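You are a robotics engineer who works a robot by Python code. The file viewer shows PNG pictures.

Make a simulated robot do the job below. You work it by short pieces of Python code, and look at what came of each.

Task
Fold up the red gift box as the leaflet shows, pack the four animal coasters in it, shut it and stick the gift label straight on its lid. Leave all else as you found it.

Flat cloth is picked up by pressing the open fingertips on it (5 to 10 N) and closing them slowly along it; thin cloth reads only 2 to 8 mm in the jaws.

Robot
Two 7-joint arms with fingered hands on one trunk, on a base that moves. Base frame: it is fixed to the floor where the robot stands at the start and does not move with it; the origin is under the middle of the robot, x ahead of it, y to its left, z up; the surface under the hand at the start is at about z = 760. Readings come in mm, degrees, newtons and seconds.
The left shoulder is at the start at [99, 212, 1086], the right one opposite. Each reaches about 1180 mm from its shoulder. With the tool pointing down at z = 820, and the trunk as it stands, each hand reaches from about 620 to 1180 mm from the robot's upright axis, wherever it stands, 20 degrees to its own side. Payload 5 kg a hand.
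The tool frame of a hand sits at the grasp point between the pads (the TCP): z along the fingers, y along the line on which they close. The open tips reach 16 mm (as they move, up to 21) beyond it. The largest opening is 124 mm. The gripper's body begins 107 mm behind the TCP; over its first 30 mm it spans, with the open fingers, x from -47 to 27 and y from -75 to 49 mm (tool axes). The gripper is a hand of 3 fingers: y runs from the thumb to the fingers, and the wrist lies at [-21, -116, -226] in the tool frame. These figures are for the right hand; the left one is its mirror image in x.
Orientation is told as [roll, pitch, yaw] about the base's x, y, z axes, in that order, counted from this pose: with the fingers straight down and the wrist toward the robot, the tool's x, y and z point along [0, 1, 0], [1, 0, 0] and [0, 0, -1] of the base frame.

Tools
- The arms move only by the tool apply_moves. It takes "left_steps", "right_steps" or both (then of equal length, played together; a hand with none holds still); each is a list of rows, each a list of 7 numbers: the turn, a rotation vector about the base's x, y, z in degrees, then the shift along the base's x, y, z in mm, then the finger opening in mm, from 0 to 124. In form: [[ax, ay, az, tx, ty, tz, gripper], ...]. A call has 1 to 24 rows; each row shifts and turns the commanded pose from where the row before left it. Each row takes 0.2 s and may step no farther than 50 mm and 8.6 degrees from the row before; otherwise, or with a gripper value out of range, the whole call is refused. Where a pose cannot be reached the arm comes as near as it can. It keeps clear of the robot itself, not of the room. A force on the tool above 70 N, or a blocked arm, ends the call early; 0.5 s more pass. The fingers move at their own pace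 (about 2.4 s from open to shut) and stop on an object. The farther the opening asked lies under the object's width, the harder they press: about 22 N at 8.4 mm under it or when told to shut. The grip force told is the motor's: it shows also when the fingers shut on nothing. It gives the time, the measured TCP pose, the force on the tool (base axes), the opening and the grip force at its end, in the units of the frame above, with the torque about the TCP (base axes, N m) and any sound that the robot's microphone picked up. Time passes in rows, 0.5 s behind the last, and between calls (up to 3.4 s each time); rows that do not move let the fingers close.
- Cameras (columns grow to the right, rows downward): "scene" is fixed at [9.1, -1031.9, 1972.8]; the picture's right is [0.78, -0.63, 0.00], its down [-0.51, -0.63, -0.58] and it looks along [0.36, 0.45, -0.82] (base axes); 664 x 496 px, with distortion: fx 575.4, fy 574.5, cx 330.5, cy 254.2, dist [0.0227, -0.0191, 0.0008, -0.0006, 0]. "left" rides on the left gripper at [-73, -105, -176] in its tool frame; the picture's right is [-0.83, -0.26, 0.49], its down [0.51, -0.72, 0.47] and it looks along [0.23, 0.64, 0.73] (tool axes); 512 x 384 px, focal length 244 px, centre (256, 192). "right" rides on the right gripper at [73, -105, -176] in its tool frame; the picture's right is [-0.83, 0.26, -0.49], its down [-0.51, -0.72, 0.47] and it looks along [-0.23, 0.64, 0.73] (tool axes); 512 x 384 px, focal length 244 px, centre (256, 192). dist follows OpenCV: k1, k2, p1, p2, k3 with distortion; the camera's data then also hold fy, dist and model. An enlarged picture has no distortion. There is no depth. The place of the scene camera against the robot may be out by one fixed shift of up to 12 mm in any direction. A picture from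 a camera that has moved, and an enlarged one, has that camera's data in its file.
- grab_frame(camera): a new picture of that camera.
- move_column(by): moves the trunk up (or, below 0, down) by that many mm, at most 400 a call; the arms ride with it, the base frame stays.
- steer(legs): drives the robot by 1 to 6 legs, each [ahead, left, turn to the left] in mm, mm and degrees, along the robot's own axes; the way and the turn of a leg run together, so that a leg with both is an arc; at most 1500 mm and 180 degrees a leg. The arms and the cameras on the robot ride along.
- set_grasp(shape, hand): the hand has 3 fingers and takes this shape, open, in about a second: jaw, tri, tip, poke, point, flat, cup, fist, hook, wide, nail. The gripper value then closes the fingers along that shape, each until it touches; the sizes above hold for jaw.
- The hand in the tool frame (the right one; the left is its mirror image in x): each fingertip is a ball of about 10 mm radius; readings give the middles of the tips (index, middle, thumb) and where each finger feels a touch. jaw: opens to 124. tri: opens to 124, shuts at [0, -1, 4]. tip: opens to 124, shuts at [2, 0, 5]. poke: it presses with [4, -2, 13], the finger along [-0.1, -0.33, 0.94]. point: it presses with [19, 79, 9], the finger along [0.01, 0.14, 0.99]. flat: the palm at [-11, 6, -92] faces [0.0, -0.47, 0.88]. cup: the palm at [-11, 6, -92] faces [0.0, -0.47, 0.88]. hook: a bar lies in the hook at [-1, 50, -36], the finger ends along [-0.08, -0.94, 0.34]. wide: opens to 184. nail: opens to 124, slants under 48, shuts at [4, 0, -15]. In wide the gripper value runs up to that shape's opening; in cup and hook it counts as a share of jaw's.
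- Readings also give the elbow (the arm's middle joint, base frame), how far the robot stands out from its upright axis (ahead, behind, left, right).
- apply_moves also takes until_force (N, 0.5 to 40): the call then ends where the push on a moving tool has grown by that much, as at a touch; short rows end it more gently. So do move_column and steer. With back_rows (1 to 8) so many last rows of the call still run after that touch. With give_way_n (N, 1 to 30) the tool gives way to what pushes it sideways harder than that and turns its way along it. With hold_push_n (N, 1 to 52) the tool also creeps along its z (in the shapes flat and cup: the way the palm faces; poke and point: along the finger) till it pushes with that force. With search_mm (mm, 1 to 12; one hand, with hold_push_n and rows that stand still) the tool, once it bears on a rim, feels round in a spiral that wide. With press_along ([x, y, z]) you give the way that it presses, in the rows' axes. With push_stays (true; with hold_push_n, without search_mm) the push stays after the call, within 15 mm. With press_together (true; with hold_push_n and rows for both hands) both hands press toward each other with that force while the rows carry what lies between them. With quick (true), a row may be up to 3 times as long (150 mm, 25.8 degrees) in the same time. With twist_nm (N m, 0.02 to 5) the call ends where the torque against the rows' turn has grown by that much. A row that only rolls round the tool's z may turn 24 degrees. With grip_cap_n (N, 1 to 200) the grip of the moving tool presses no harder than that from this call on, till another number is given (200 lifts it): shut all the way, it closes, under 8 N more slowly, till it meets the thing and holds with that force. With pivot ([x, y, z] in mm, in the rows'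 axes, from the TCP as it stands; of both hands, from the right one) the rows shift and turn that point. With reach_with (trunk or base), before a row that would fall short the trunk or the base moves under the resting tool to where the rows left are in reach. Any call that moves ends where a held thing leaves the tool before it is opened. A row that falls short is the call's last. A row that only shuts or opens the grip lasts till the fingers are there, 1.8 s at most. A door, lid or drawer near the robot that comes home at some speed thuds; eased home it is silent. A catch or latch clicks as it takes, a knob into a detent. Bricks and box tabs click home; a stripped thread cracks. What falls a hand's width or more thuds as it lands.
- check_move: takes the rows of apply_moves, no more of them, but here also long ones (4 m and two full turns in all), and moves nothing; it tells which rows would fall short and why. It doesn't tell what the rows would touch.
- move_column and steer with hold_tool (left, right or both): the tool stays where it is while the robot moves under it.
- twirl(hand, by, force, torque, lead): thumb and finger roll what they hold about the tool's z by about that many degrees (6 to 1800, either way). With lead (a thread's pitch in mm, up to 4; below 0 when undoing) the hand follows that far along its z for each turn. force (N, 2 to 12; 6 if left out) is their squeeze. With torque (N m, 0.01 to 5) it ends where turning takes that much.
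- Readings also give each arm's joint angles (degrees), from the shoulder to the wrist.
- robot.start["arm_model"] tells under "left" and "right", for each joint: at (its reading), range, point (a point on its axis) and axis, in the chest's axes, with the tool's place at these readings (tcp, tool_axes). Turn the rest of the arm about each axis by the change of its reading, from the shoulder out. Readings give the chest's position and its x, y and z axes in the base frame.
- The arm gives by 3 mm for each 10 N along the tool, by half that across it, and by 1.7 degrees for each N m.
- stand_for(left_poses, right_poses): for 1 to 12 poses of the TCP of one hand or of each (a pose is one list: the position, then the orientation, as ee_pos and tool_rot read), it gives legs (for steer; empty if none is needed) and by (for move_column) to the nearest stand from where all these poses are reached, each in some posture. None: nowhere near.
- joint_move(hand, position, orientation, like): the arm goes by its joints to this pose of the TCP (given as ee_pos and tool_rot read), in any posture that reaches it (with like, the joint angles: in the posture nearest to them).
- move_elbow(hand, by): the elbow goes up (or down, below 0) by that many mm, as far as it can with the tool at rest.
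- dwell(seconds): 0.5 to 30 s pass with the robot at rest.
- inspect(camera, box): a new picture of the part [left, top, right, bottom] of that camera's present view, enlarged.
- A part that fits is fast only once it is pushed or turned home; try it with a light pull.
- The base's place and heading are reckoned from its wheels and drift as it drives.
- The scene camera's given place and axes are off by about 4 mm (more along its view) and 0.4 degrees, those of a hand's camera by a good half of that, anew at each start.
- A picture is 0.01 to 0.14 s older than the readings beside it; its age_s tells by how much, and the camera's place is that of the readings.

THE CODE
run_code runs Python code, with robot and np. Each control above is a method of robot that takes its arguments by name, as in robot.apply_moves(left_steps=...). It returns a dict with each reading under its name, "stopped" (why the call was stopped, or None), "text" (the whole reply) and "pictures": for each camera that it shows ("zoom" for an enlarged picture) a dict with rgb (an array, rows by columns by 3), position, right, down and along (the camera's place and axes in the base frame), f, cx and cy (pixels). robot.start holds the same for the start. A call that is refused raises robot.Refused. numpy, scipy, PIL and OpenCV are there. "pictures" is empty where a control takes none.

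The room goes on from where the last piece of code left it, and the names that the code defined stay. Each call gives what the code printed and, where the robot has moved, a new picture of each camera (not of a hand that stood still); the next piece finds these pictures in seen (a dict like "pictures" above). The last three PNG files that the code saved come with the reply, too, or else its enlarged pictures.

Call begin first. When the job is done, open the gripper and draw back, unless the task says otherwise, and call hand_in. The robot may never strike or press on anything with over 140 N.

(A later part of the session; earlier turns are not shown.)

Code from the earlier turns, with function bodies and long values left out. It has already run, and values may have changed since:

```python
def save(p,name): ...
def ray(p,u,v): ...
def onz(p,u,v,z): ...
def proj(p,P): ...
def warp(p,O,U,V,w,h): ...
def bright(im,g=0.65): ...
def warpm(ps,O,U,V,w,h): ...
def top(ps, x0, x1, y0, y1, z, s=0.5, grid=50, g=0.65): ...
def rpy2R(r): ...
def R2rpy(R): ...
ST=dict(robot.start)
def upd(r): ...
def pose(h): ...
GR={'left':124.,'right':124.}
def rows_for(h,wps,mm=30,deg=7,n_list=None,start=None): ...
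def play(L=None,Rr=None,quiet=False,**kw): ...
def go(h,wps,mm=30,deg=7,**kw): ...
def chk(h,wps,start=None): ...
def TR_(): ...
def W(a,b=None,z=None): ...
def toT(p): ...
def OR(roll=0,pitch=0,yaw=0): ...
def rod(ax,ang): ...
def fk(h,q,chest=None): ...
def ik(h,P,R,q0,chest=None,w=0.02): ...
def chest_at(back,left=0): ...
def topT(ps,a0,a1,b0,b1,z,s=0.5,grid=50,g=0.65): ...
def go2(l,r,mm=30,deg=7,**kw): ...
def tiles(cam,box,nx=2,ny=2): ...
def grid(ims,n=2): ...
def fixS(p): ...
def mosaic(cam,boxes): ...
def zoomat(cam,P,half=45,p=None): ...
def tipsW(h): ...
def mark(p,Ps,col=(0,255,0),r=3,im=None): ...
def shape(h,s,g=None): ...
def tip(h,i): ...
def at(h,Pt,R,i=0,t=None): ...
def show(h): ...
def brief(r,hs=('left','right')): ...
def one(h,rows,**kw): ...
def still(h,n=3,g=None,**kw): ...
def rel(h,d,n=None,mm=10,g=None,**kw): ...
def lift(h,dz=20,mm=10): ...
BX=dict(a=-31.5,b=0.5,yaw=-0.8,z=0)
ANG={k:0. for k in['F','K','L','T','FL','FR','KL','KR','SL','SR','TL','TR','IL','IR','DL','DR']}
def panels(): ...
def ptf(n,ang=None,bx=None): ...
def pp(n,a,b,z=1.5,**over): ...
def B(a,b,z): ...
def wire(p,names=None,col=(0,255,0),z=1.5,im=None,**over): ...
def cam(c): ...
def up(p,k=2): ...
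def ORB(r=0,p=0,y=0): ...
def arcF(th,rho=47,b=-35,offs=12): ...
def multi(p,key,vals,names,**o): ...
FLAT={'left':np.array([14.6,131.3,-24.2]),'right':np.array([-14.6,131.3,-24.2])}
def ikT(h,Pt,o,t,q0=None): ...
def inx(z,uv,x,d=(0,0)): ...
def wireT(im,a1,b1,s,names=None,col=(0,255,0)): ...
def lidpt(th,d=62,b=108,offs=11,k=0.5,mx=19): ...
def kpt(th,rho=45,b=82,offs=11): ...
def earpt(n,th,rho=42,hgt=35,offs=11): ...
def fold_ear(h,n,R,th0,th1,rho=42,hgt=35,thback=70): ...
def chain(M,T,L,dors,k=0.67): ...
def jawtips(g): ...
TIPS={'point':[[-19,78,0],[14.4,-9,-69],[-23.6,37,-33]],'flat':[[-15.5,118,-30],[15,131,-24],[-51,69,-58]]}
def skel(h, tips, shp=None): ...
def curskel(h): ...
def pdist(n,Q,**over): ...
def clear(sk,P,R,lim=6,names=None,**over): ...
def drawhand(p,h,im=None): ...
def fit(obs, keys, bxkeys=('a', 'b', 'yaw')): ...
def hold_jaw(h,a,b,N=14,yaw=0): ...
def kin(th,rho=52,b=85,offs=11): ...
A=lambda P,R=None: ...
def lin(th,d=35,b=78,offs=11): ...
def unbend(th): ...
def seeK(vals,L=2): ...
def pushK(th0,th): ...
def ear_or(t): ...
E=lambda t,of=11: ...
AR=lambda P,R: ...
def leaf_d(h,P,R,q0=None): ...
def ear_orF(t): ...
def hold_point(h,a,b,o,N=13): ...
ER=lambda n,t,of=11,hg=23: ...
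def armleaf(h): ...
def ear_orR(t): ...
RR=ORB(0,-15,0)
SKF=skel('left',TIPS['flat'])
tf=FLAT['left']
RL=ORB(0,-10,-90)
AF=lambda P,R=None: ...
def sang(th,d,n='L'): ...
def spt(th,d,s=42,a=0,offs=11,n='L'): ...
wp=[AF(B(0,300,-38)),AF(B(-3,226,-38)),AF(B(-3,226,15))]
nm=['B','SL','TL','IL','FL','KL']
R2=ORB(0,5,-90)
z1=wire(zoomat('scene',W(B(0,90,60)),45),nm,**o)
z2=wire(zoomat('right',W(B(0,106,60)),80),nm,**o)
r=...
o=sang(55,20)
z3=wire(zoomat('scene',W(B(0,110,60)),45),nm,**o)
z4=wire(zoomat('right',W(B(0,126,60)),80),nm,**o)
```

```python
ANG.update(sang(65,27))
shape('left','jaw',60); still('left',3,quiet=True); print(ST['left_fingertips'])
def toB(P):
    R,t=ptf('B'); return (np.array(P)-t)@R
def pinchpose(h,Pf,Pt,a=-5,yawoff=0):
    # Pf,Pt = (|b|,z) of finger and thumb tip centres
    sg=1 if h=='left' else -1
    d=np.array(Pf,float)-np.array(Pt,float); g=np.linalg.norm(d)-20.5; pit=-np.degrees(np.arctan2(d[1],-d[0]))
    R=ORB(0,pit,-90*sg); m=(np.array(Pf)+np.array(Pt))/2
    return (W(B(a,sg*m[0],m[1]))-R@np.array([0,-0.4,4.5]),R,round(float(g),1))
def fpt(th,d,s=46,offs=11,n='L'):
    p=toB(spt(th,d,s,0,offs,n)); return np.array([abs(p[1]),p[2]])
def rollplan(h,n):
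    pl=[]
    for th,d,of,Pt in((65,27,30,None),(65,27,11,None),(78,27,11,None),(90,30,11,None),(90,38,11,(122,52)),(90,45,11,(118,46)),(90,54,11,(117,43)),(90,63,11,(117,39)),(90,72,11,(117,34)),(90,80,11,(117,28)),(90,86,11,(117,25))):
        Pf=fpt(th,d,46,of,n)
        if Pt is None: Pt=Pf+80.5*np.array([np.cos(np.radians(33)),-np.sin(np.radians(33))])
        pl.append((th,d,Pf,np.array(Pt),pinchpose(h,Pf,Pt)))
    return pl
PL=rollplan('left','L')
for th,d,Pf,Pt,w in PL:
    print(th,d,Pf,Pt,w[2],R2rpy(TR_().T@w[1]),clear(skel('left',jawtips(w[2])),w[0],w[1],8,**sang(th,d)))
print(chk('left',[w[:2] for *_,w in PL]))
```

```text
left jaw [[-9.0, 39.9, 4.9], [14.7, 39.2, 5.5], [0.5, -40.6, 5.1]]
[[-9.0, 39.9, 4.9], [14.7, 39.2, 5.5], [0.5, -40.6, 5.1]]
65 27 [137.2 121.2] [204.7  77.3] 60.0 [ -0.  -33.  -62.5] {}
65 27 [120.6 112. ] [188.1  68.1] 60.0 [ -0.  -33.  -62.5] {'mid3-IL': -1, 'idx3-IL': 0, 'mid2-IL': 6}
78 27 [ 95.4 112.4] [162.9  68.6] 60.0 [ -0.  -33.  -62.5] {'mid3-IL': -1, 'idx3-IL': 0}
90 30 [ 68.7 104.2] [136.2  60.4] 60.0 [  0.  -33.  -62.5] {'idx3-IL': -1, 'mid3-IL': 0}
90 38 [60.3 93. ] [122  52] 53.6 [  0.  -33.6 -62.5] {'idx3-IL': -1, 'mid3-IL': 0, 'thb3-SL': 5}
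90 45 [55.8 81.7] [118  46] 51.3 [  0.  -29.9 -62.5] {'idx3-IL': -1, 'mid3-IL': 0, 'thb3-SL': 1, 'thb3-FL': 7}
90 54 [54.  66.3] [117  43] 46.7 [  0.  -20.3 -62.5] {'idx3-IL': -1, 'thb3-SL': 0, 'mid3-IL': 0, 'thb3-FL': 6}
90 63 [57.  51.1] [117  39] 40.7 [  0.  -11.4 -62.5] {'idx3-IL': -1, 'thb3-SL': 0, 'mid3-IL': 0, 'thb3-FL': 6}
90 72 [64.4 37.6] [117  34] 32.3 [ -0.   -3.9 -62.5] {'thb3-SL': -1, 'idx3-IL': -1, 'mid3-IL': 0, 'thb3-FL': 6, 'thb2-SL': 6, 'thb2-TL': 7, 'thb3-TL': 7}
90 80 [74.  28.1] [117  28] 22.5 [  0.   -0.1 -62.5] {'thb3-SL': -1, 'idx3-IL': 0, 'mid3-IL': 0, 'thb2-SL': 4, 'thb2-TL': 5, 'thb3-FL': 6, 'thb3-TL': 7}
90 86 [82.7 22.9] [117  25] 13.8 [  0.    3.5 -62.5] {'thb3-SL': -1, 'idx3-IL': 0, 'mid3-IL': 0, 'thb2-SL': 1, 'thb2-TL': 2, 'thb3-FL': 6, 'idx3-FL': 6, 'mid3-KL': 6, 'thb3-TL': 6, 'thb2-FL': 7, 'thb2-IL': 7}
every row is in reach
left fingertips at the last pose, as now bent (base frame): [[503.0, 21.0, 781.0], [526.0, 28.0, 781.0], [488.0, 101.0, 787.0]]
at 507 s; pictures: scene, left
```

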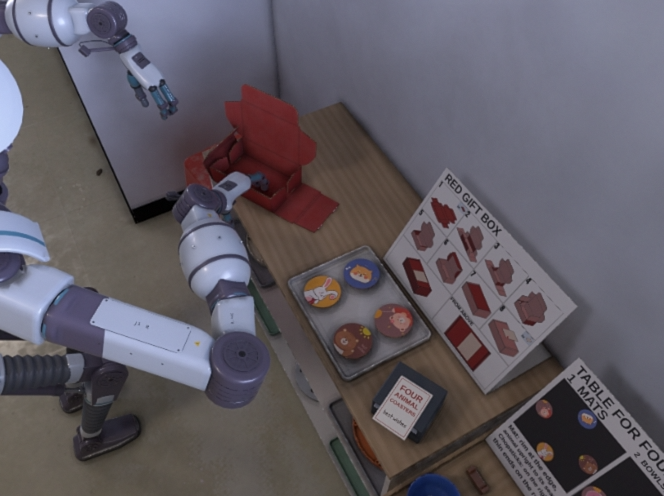

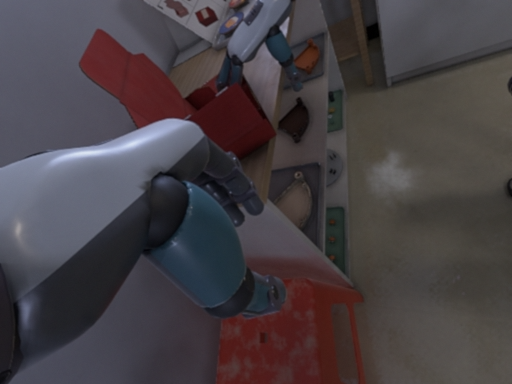

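```python
WP=[list(w) for *_,w in PL]; WP[4][2]=54; WP[5][2]=50.5; WP=[tuple(w) for w in WP]
r=go('left',WP[:1],mm=12,quiet=True)
r=go('left',WP[1:7],mm=5,deg=3,until_force=7)
def look_side(o,n='L',h2='right'):
    nm=['B','S'+n,'T'+n,'I'+n]; sg=1 if n=='L' else -1; h1='left' if n=='L' else 'right'
    z1=zoomat('scene',W(B(0,90*sg,60)),42); z2=zoomat(h2,W(B(0,100*sg,50)),70)
    return grid([wire(z1,nm,**o),wire(up(z2,1.3),nm,**o),wire(up(cam(h1),1.3),nm,**o)])
save(look_side(sang(90,54)),'a.png')
```

```text
left: T[-84.9 158.7  60.1] rotT[  0.2 -20.2 -62.6] F_T[-0.7  2.1  1.3] w47.2 gf0.9 tips[[-77.1, 125.4, 66.4], [-55.3, 137.1, 68.9], [-99.2, 186.8, 44.8]] touch[None, [13.9, 32.0, 15.8], [0.2, -26.6, 7.0]]
at 520 s; pictures: scene, left, a.png
```

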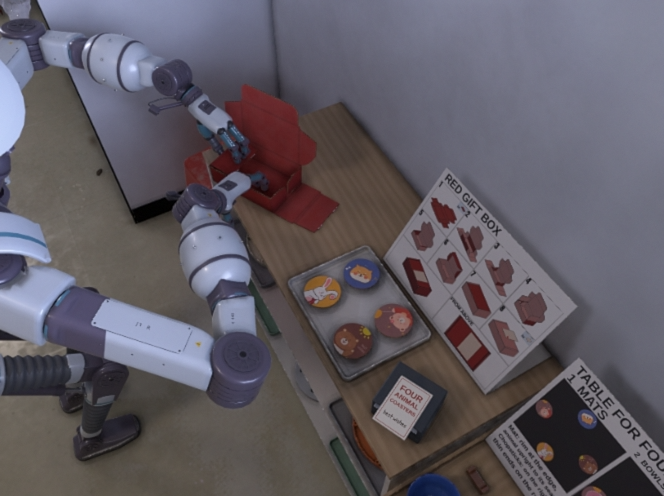

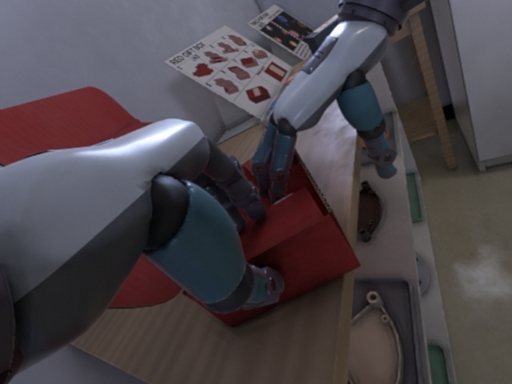

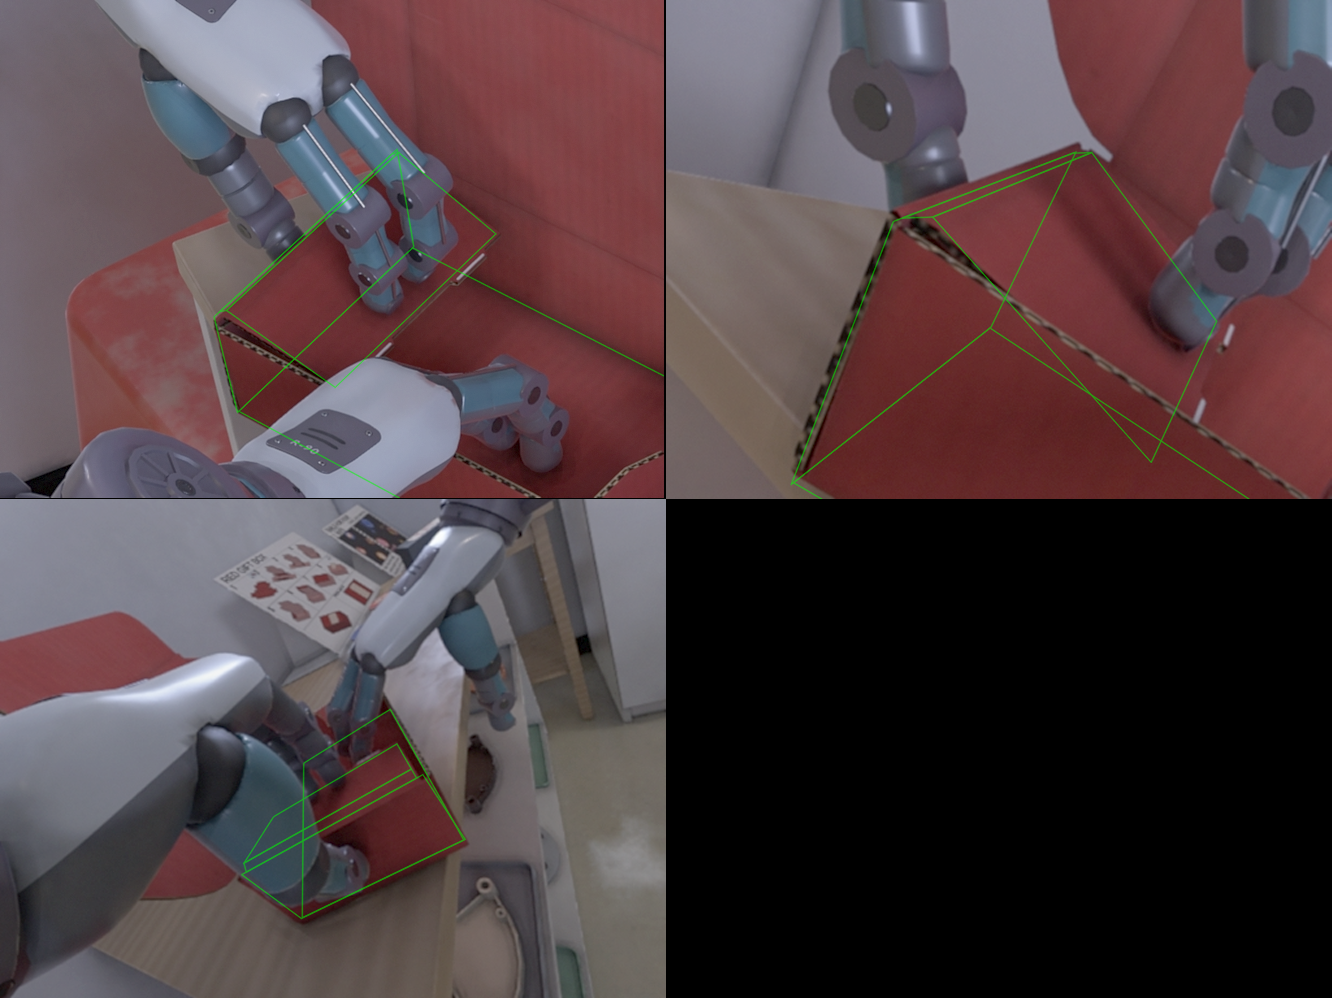

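```python
r=go('left',WP[7:10],mm=4,deg=2.5,until_force=9)
a1=look_side(sang(90,80))
save(a1,'a.png')
```

```text
left: T[-89.3 162.8  32.3] rotT[ -0.2  -0.2 -62.6] F_T[-1.5  2.8  2.6] w34.7 gf10.8 tips[[-85.5, 138.7, 29.3], [-63.6, 148.0, 28.8], [-101.1, 183.8, 29.7]] touch[[-7.6, 15.9, 7.9], None, [-0.1, -15.8, 2.7]]
at 525 s; pictures: scene, left, a.png
```

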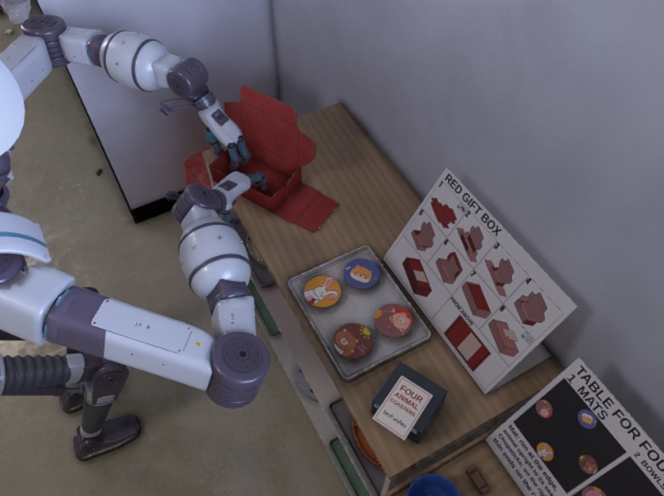

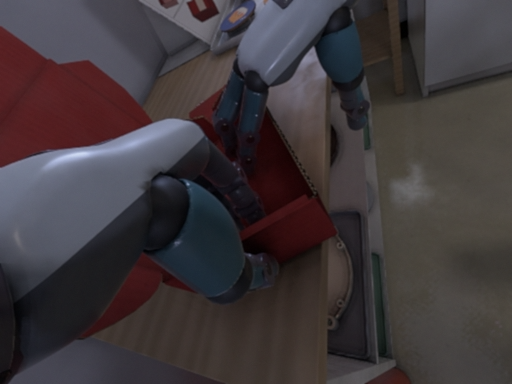

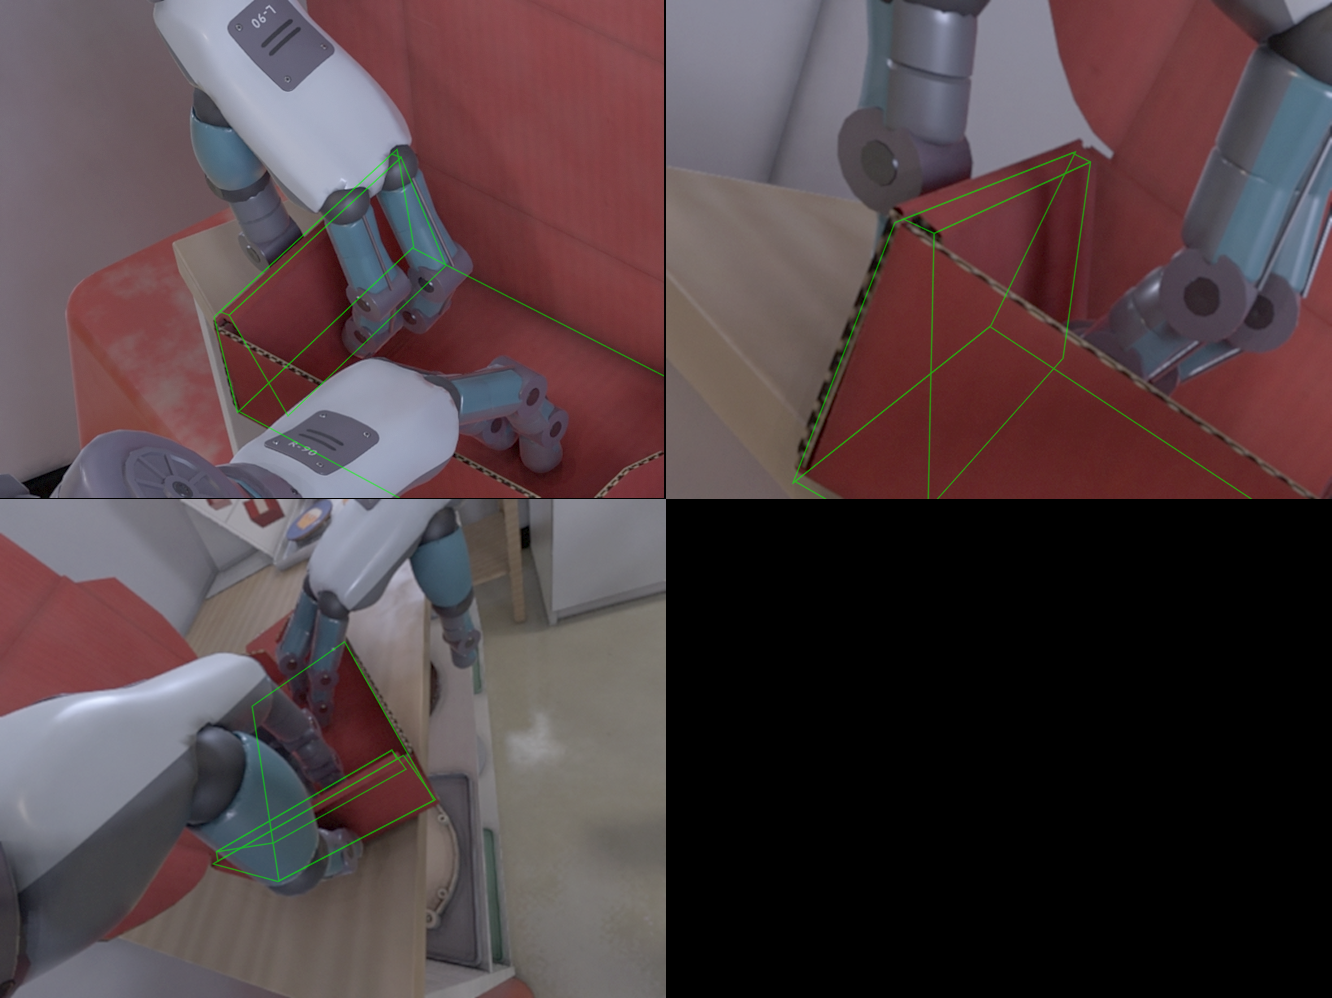

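```python
r=go('left',[(WP[10][0],WP[10][1],12)],mm=2,deg=2)
w=pinchpose('left',(90,23),(117.5,25))
r=go('left',[(w[0],w[1],0)],mm=1.5,deg=2)
r=still('left',5)
save(look_side(sang(90,90)),'a.png')
```

```text
left: T[-91.8 163.6  30.4] rotT[  0.2   2.9 -62.2] F_T[ 0.4  3.7 10.8] w23.9 gf22.3 tips[[-91.3, 143.8, 25.1], [-68.3, 155.2, 26.1], [-101.1, 182.3, 28.6]] touch[[-8.2, 12.4, 6.1], [19.1, 13.6, 10.2], [-0.1, -13.1, 2.6]]

left: T[-92.9 168.4  31.2] rotT[  0.    3.7 -62.7] F_T[ 3.4 -9.1 10.4] w24.3 gf21.7 tips[[-91.0, 147.0, 27.0], [-70.5, 156.0, 26.3], [-101.1, 185.1, 30.3]] touch[[-8.0, 13.6, 6.1], [17.1, 15.8, 9.9], [0.9, -9.8, 2.1]]

left: T[-93.1 168.4  31.3] rotT[  0.    3.8 -62.9] F_T[ 2.7 -9.3 10.4] w23.8 gf21.8 tips[[-91.2, 147.0, 27.1], [-70.7, 155.9, 26.4], [-101.5, 184.2, 29.2]] touch[[-8.1, 14.1, 5.5], [18.8, 15.6, 10.5], [-0.6, -10.0, 2.4]]
at 532 s; pictures: scene, left, a.png
```

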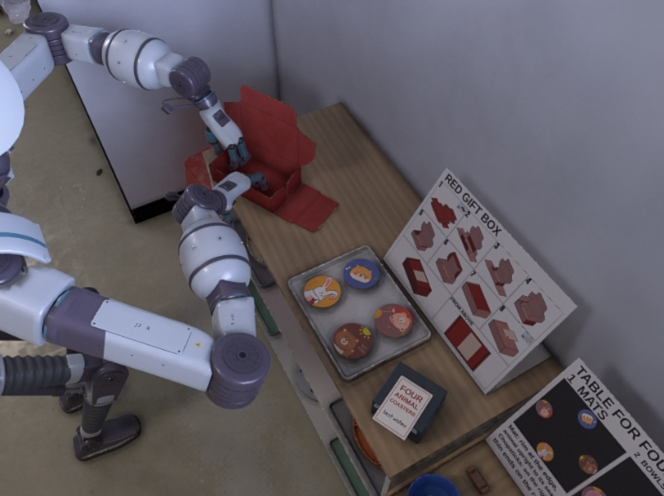

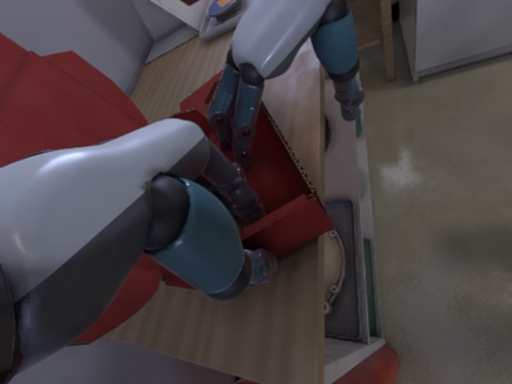

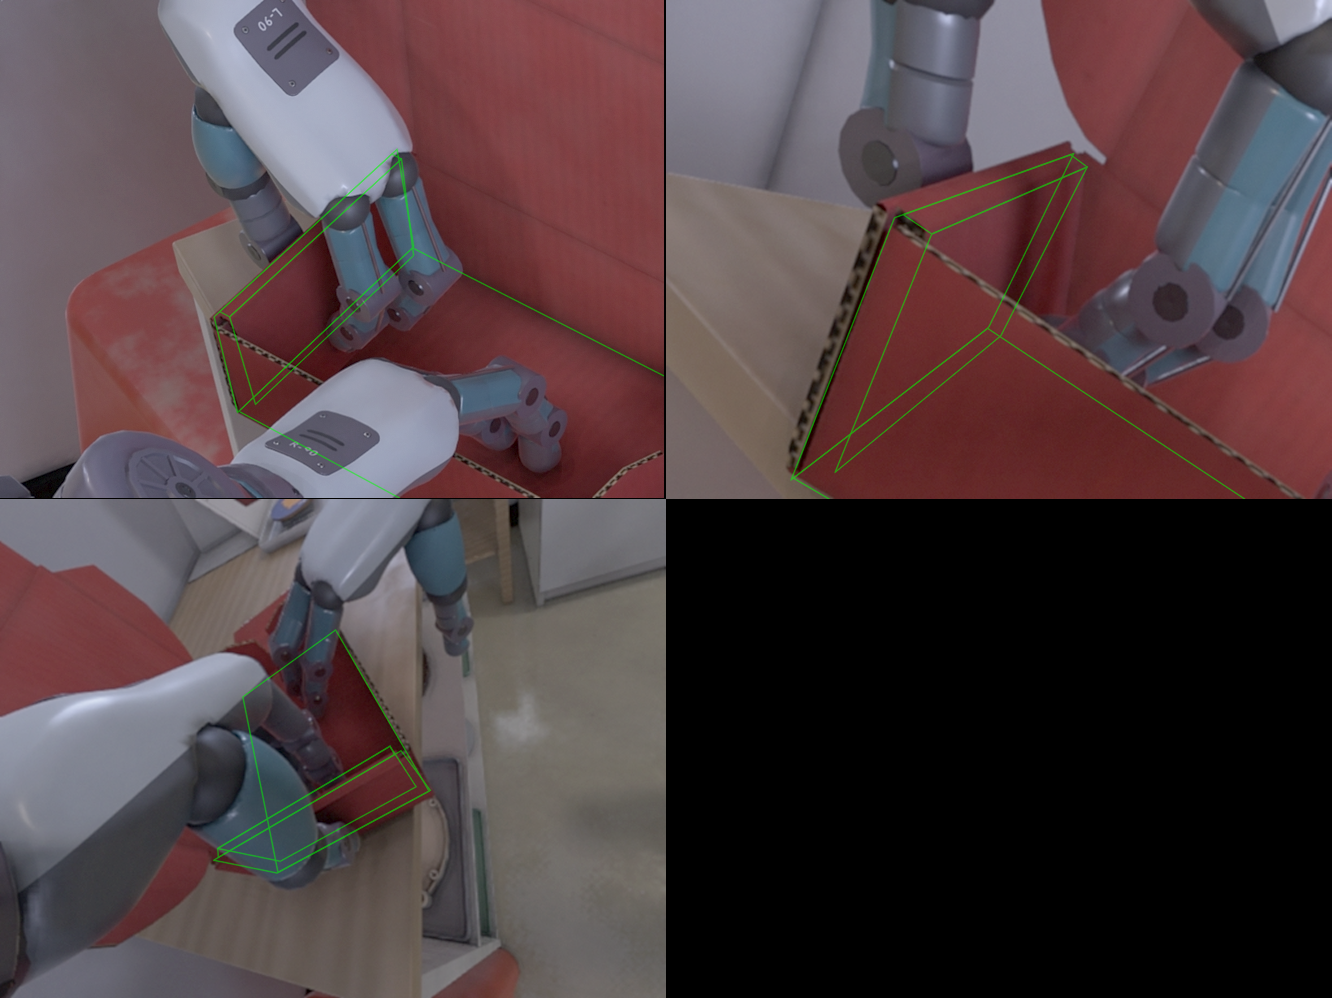

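```python
def relB(h,d,**kw):
    R,_=ptf('B'); return rel(h,R@np.array(d,float),**kw)
z1=zoomat('scene',W(B(30,85,15)),16); z2=zoomat('right',W(B(-60,100,60)),28); z3=zoomat('left',W(B(-60,100,55)),32); z4=zoomat('scene',W(B(-55,100,55)),14)
save(grid([z1,z2,z3,z4]),'a.png')
r=relB('left',[0,-3,2.5],n=3); r=still('left',3)
```

```text
left: T[-92.8 167.5  31. ] rotT[ -0.2   4.1 -62.9] F_T[-3.  -4.5  7.8] w23.7 gf21.8 tips[[-91.0, 146.2, 26.7], [-70.8, 156.2, 26.3], [-101.3, 183.4, 29.0]] touch[[-8.9, 13.6, 5.7], [18.8, 14.5, 9.7], [-0.4, -10.6, 2.3]]

left: T[-92.8 167.4  30.9] rotT[ -0.2   4.2 -62.9] F_T[-3.8 -3.3  7.8] w23.5 gf21.9 tips[[-92.0, 148.1, 26.0], [-70.6, 156.8, 26.5], [-101.3, 183.3, 28.9]] touch[[-7.1, 11.1, 5.7], [18.7, 14.1, 9.5], [0.6, -10.7, 2.0]]
at 538 s; pictures: scene, a.png
```

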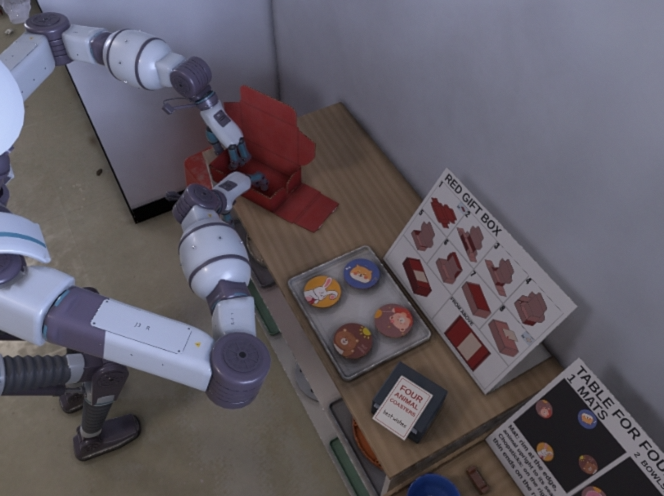

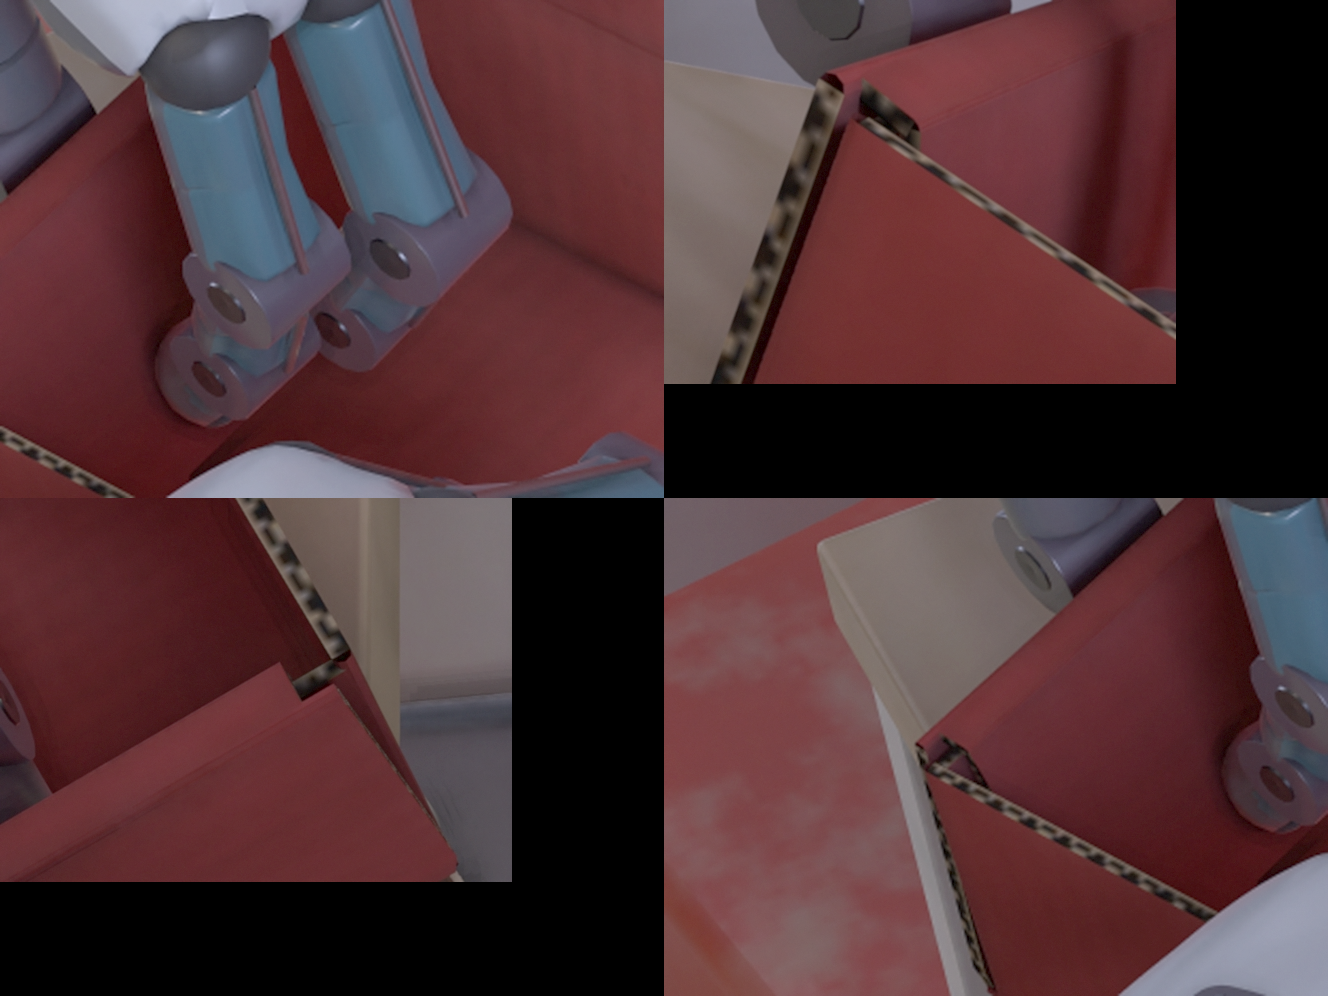

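```python
for i in range(4):
    r=relB('left',[0,0,1.5],n=2)
    print(r['left_gripper_width'],np.array(r['right_force'])@TR_())
    if r['left_gripper_width']<15: break
```

```text
left: T[-93.1 167.9  31. ] rotT[ -0.2   4.3 -62.9] F_T[-0.7 -5.2  3.9] w23.1 gf22.5 tips[[-92.4, 149.0, 27.0], [-70.0, 158.9, 25.8], [-101.6, 183.7, 29.0]] touch[[-8.1, 11.5, 5.4], [18.0, 13.2, 8.1], [-0.1, -9.8, 1.9]]

23.1 [ 1.8  1.7 14.5]
left: T[-93.1 168.   31.1] rotT[ -0.3   4.4 -62.9] F_T[-1.  -2.   0.9] w22.4 gf22.1 tips[[-93.0, 150.0, 27.3], [-70.9, 159.2, 27.4], [-101.6, 183.8, 29.2]] touch[[-7.9, 11.3, 6.2], [18.0, 13.0, 6.3], [0.0, -10.1, 1.4]]

22.4 [ 2.1  1.7 14.3]
left: T[-92.4 169.4  32.9] rotT[ -0.3   4.4 -62.9] F_T[-0.7 -2.9 -0.6] w19.6 gf21.7 tips[[-93.0, 151.3, 27.5], [-70.4, 162.3, 28.5], [-100.5, 184.7, 31.5]] touch[[-8.4, 9.7, 5.8], [17.2, 9.2, 6.5], [-0.1, -9.6, 1.7]]

19.6 [ 0.5  1.1 15. ]
left: T[-92.4 169.3  32.2] rotT[ -0.4   4.4 -62.9] F_T[-0.9 -2.4  0.9] w19.5 gf21.8 tips[[-93.0, 151.2, 26.8], [-70.4, 162.2, 27.8], [-100.5, 184.6, 30.8]] touch[[-9.5, 10.0, 6.0], [15.8, 9.8, 6.0], [-0.3, -8.6, 1.9]]

19.5 [ 1.2  1.6 14.1]
at 543 s; pictures: scene, left
```

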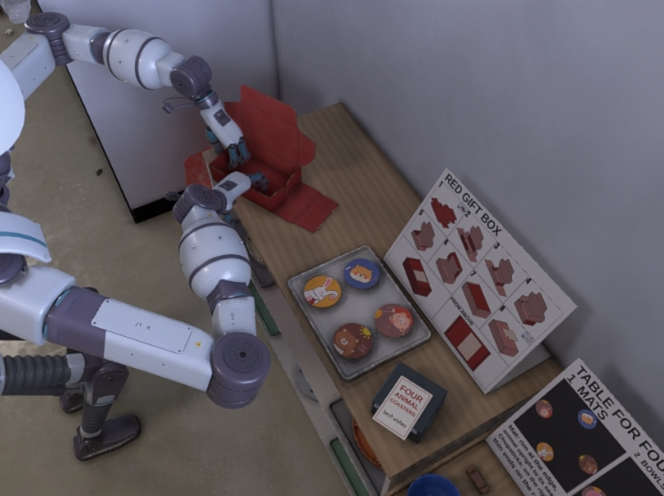

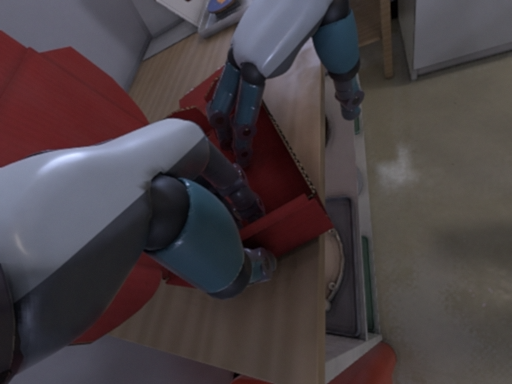

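```python
def tiltB(h,axis,degs,d=(0,0,0),n=3,**kw):
    Rb,_=ptf('B'); M=TR_()@Rb; rv=M@np.array(axis,float)*degs; t=M@np.array(d,float)
    return one(h,[[*(rv/n),*(t/n),GR[h]]]*n,**kw)
for i in range(3):
    r=tiltB('left',[-1,0,0],3,(0,0,1))
    if r['left_gripper_width']<14: break
```

```text
left: T[-93.5 171.3  32.5] rotT[ -0.2   2.  -62.7] F_T[-1.6  3.9  0.2] w9.2 gf22.3 tips[[-96.1, 158.5, 28.2], [-75.1, 167.2, 29.4], [-99.5, 183.3, 30.2]] touch[[-8.1, 4.4, 4.0], [14.3, 3.8, 2.6], [0.1, -4.3, 2.6]]
at 546 s; pictures: scene, left
```

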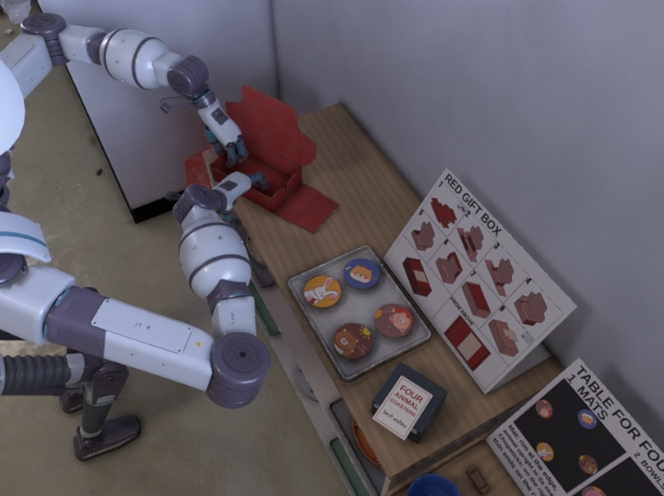

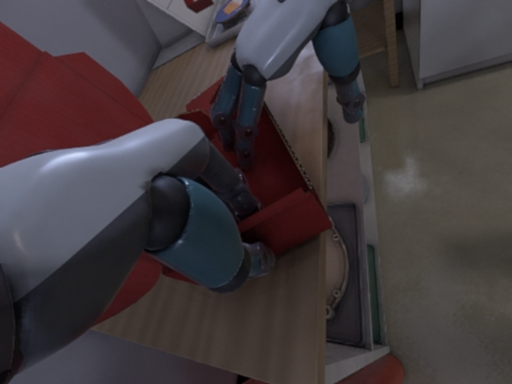

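```python
print(r['text']); print([k for k in r])
r=still('left',2,g=14); r=still('left',4,g=30)
z1=zoomat('scene',W(B(0,90,30)),28); z2=zoomat('right',W(B(-60,100,60)),50); z3=zoomat('left',W(B(-50,100,35)),60)
save(grid([z1,z2,z3]),'a.png')
```

```text
clock: 546.2
left_ee_pos: [498.2, 64.5, 792.5]
left_tool_rot: [-0.2, 2.0, -73.0]
left_force: [-0.9, 4.1, 0.2]
left_torque: [0.02, 0.06, 0.04]
left_gripper_width: 9.2
left_finger_force: 22.3
left_shape: jaw
left_fingertips: [[-8.2, 10.3, 4.0], [14.5, 12.1, 2.6], [0.2, -13.4, 2.8]]
left_touch: [[-8.1, 4.4, 4.0], [14.3, 3.8, 2.6], [0.1, -4.3, 2.6]]
left_joint angles: [110.9, 58.4, -78.9, 114.9, 87.3, -56.8, -9.2]
left_elbow: [272.4, 560.7, 1017.3]
right_ee_pos: [461.0, -76.9, 756.1]
right_tool_rot: [-0.3, -17.1, 17.0]
right_force: [2.8, -0.5, 13.9]
right_still pressing with: 14
right_torque: [0.13, -1.06, -0.13]
right_gripper_width: 115.0
right_finger_force: 0.1
right_shape: jaw
right_fingertips: [[9.2, 71.4, 3.6], [-16.1, 72.3, 3.7], [-0.4, -71.6, 2.1]]
right_touch: [-, [-13.9, 75.4, 15.0], -]
right_joint angles: [103.8, 45.8, -86.7, 129.8, 20.6, -63.8, 68.9]
right_elbow: [139.5, -561.5, 950.2]
left joints allow a turn about the tool's z of: [170.0, -160.0]
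trunk travel left (down, up): [-271.0, 292.0]
robot x, y, heading: [-194.1, 32.5, -9.7]
stands out: [753.0, 298.0, 686.0, 608.0]
chest position: [-113.9, 16.2, 1096.8]
chest axes: [[0.795, -0.1357, -0.5913], [0.1681, 0.9858, -0.0003], [0.5829, -0.0992, 0.8065]]
['stopped', 'text', 'clock', 'left_ee_pos', 'left_tool_rot', 'left_force', 'left_torque', 'left_gripper_width', 'left_finger_force', 'left_shape', 'left_fingertips', 'left_touch', 'left_joint angles', 'left_elbow', 'right_ee_pos', 'right_tool_rot', 'right_force', 'right_still pressing with', 'right_torque', 'right_gripper_width', 'right_finger_force', 'right_shape', 'right_fingertips', 'right_touch', 'right_joint angles', 'right_elbow', "left joints allow a turn about the tool's z of", 'trunk travel left (down, up)', 'robot x, y, heading', 'stands out', 'chest position', 'chest axes', 'pictures']
left: T[-91.1 171.   32.2] rotT[ -0.2   2.  -62.7] F_T[-0.4  1.7  0.9] w13.4 gf0.0 tips[[-92.1, 155.4, 27.9], [-71.3, 165.6, 27.7], [-97.8, 185.2, 29.3]] touch[None, None, [0.5, -5.9, 3.4]]
heard: click, click, click, click
left: T[-91.1 171.   32.1] rotT[ -0.2   2.  -62.7] F_T[ 0.1  0.1 -0.2] w29.8 gf0.1 tips[[-86.8, 145.7, 26.5], [-66.1, 155.6, 25.6], [-104.0, 194.4, 29.3]] touchNone
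at 552 s; pictures: scene, left, a.png
```

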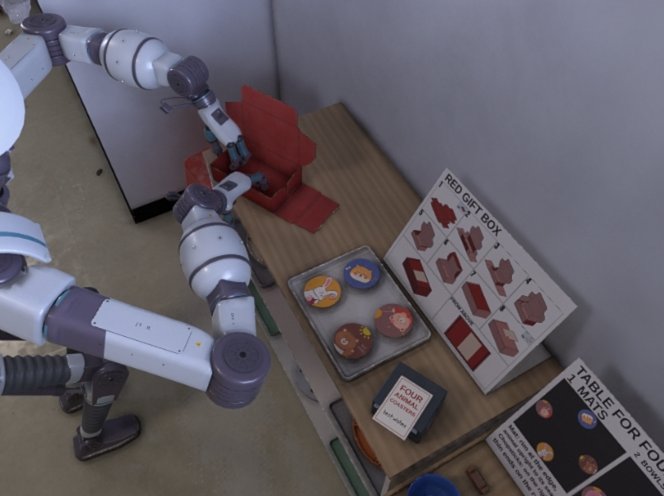

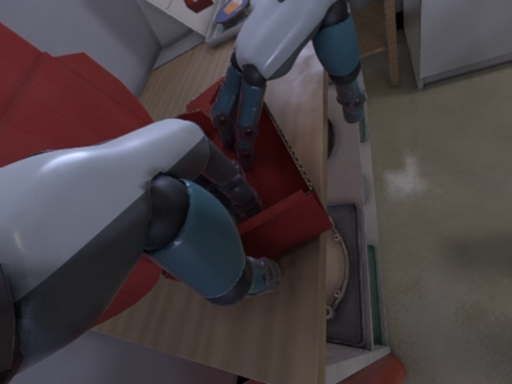

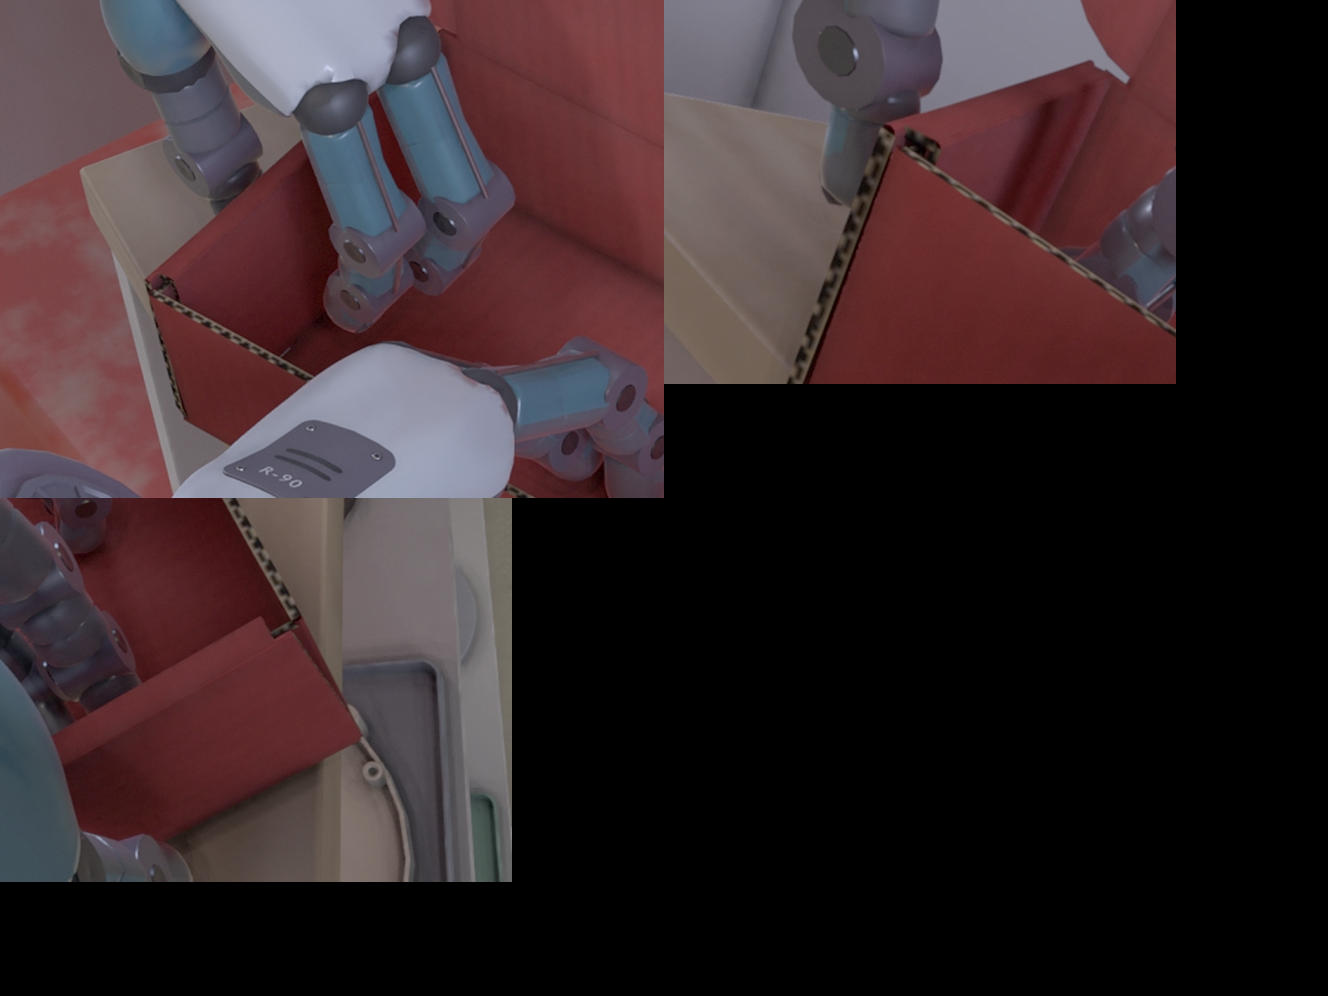

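```python
ANG.update(sang(90,90)); ANG.update(FL=90,KL=90)
lift('left',85,mm=12)
r=go('left',[(W(B(-20,260,170)),ORB(0,0,-80))],mm=20,quiet=True)
lift('right',120,mm=15)
r=go('right',[(W(B(-150,-120,170)),ORB(0,0,15))],mm=20,quiet=True)
z1=zoomat('scene',W(B(0,90,20)),22); z2=zoomat('scene',W(B(0,-20,40)),62); z3=zoomat('right',W(B(0,100,10)),35)
save(grid([z1,wire(z2),z3]),'a.png')
```

```text
at 563 s; pictures: scene, right, left, a.png
```

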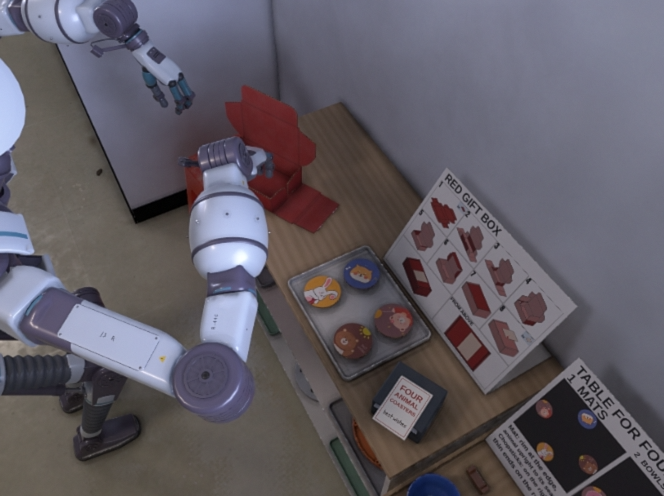

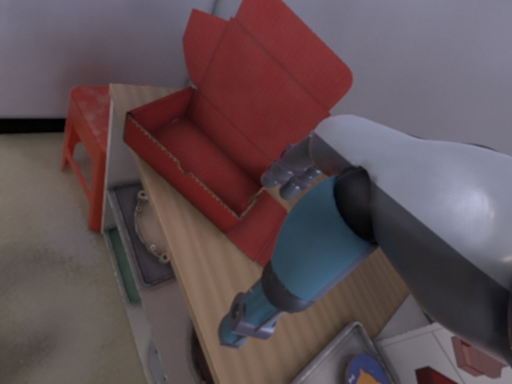

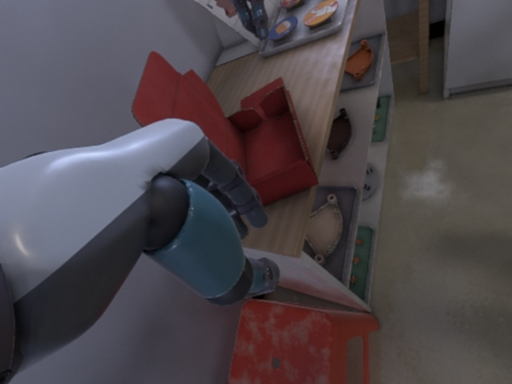

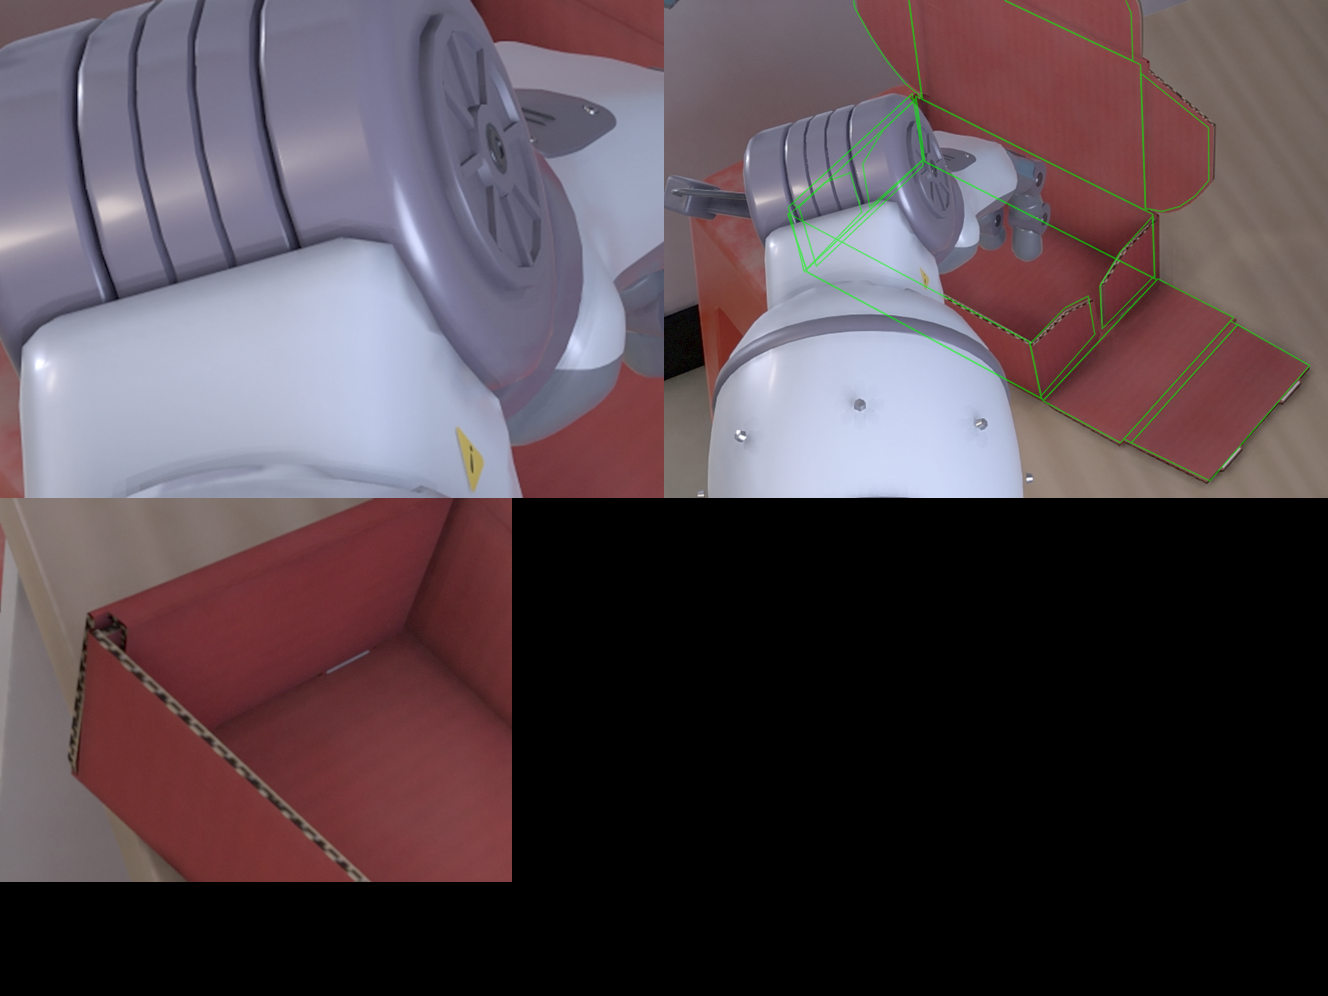

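```python
HZ=3.0
r=go('right',[(W(-130,-260,190),OR(0,0,45))],mm=20,quiet=True)
def carry_box(h,gp,gyaw,new,over=0,z=None):
    # gp: grip point (box frame), gyaw: hand yaw in the box frame
    old=dict(BX); R=ORB(0,0,gyaw); P=W(B(*gp))
    BX.update(new); R1=ORB(0,0,gyaw+over); P1=W(B(*gp))+[0,0,1.5]; BX.update(old)
    c=chk(h,[(P+[0,0,70],R),(P,R),(P1,R1)]); print(c)
    if not c.startswith('every'): return
    r=go(h,[(P+[0,0,70],R,40)],mm=20,quiet=True); r=go(h,[(P,R)],mm=10,until_force=3,quiet=True)
    if r['stopped']: return
    r=still(h,2,g=18,grip_cap_n=15,quiet=True); r=still(h,4,g=0)
    r=go(h,[(P1,R1)],mm=5,deg=2); BX.update(new)
    return r
r=carry_box('left',(-10,103,42),-90,dict(a=-55,b=35,yaw=-22),over=-4)
ps2=tiles('scene',[190,90,360,270])
save(wireT(topT(ps2,-250,150,-300,300,3,s=0.6),150,300,0.6,['B','SR','IR']),'a.png')
```

```text
every row is in reach
left fingertips at the last pose, as now bent (base frame): [[538.0, 1.0, 799.0], [557.0, -13.0, 799.0], [575.0, 37.0, 800.0]]
left: T[-99.7 168.2  42.5] rotT[ -0.1   0.3 -62.3] F_T[ 1.  -0.5 -0.8] w6.1 gf14.9 tips[[-101.7, 153.8, 37.6], [-79.6, 164.2, 38.1], [-105.1, 179.6, 40.0]] touch[[-8.0, 5.2, 4.5], [16.4, 5.8, 4.1], [0.8, -4.6, 2.3]]

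left: T[-24.2 132.8  41.4] rotT[   0.2   -0.3 -116.2] F_T[-0.1  0.1 -0.4] w6.0 gf14.7 tips[[-37.0, 125.8, 36.5], [-16.7, 114.6, 38.7], [-18.1, 143.8, 38.7]] touch[[-9.3, 5.3, 4.6], [14.7, 5.1, 3.7], [-0.9, -4.2, 2.7]]
at 585 s; pictures: scene, right, left, a.png
```

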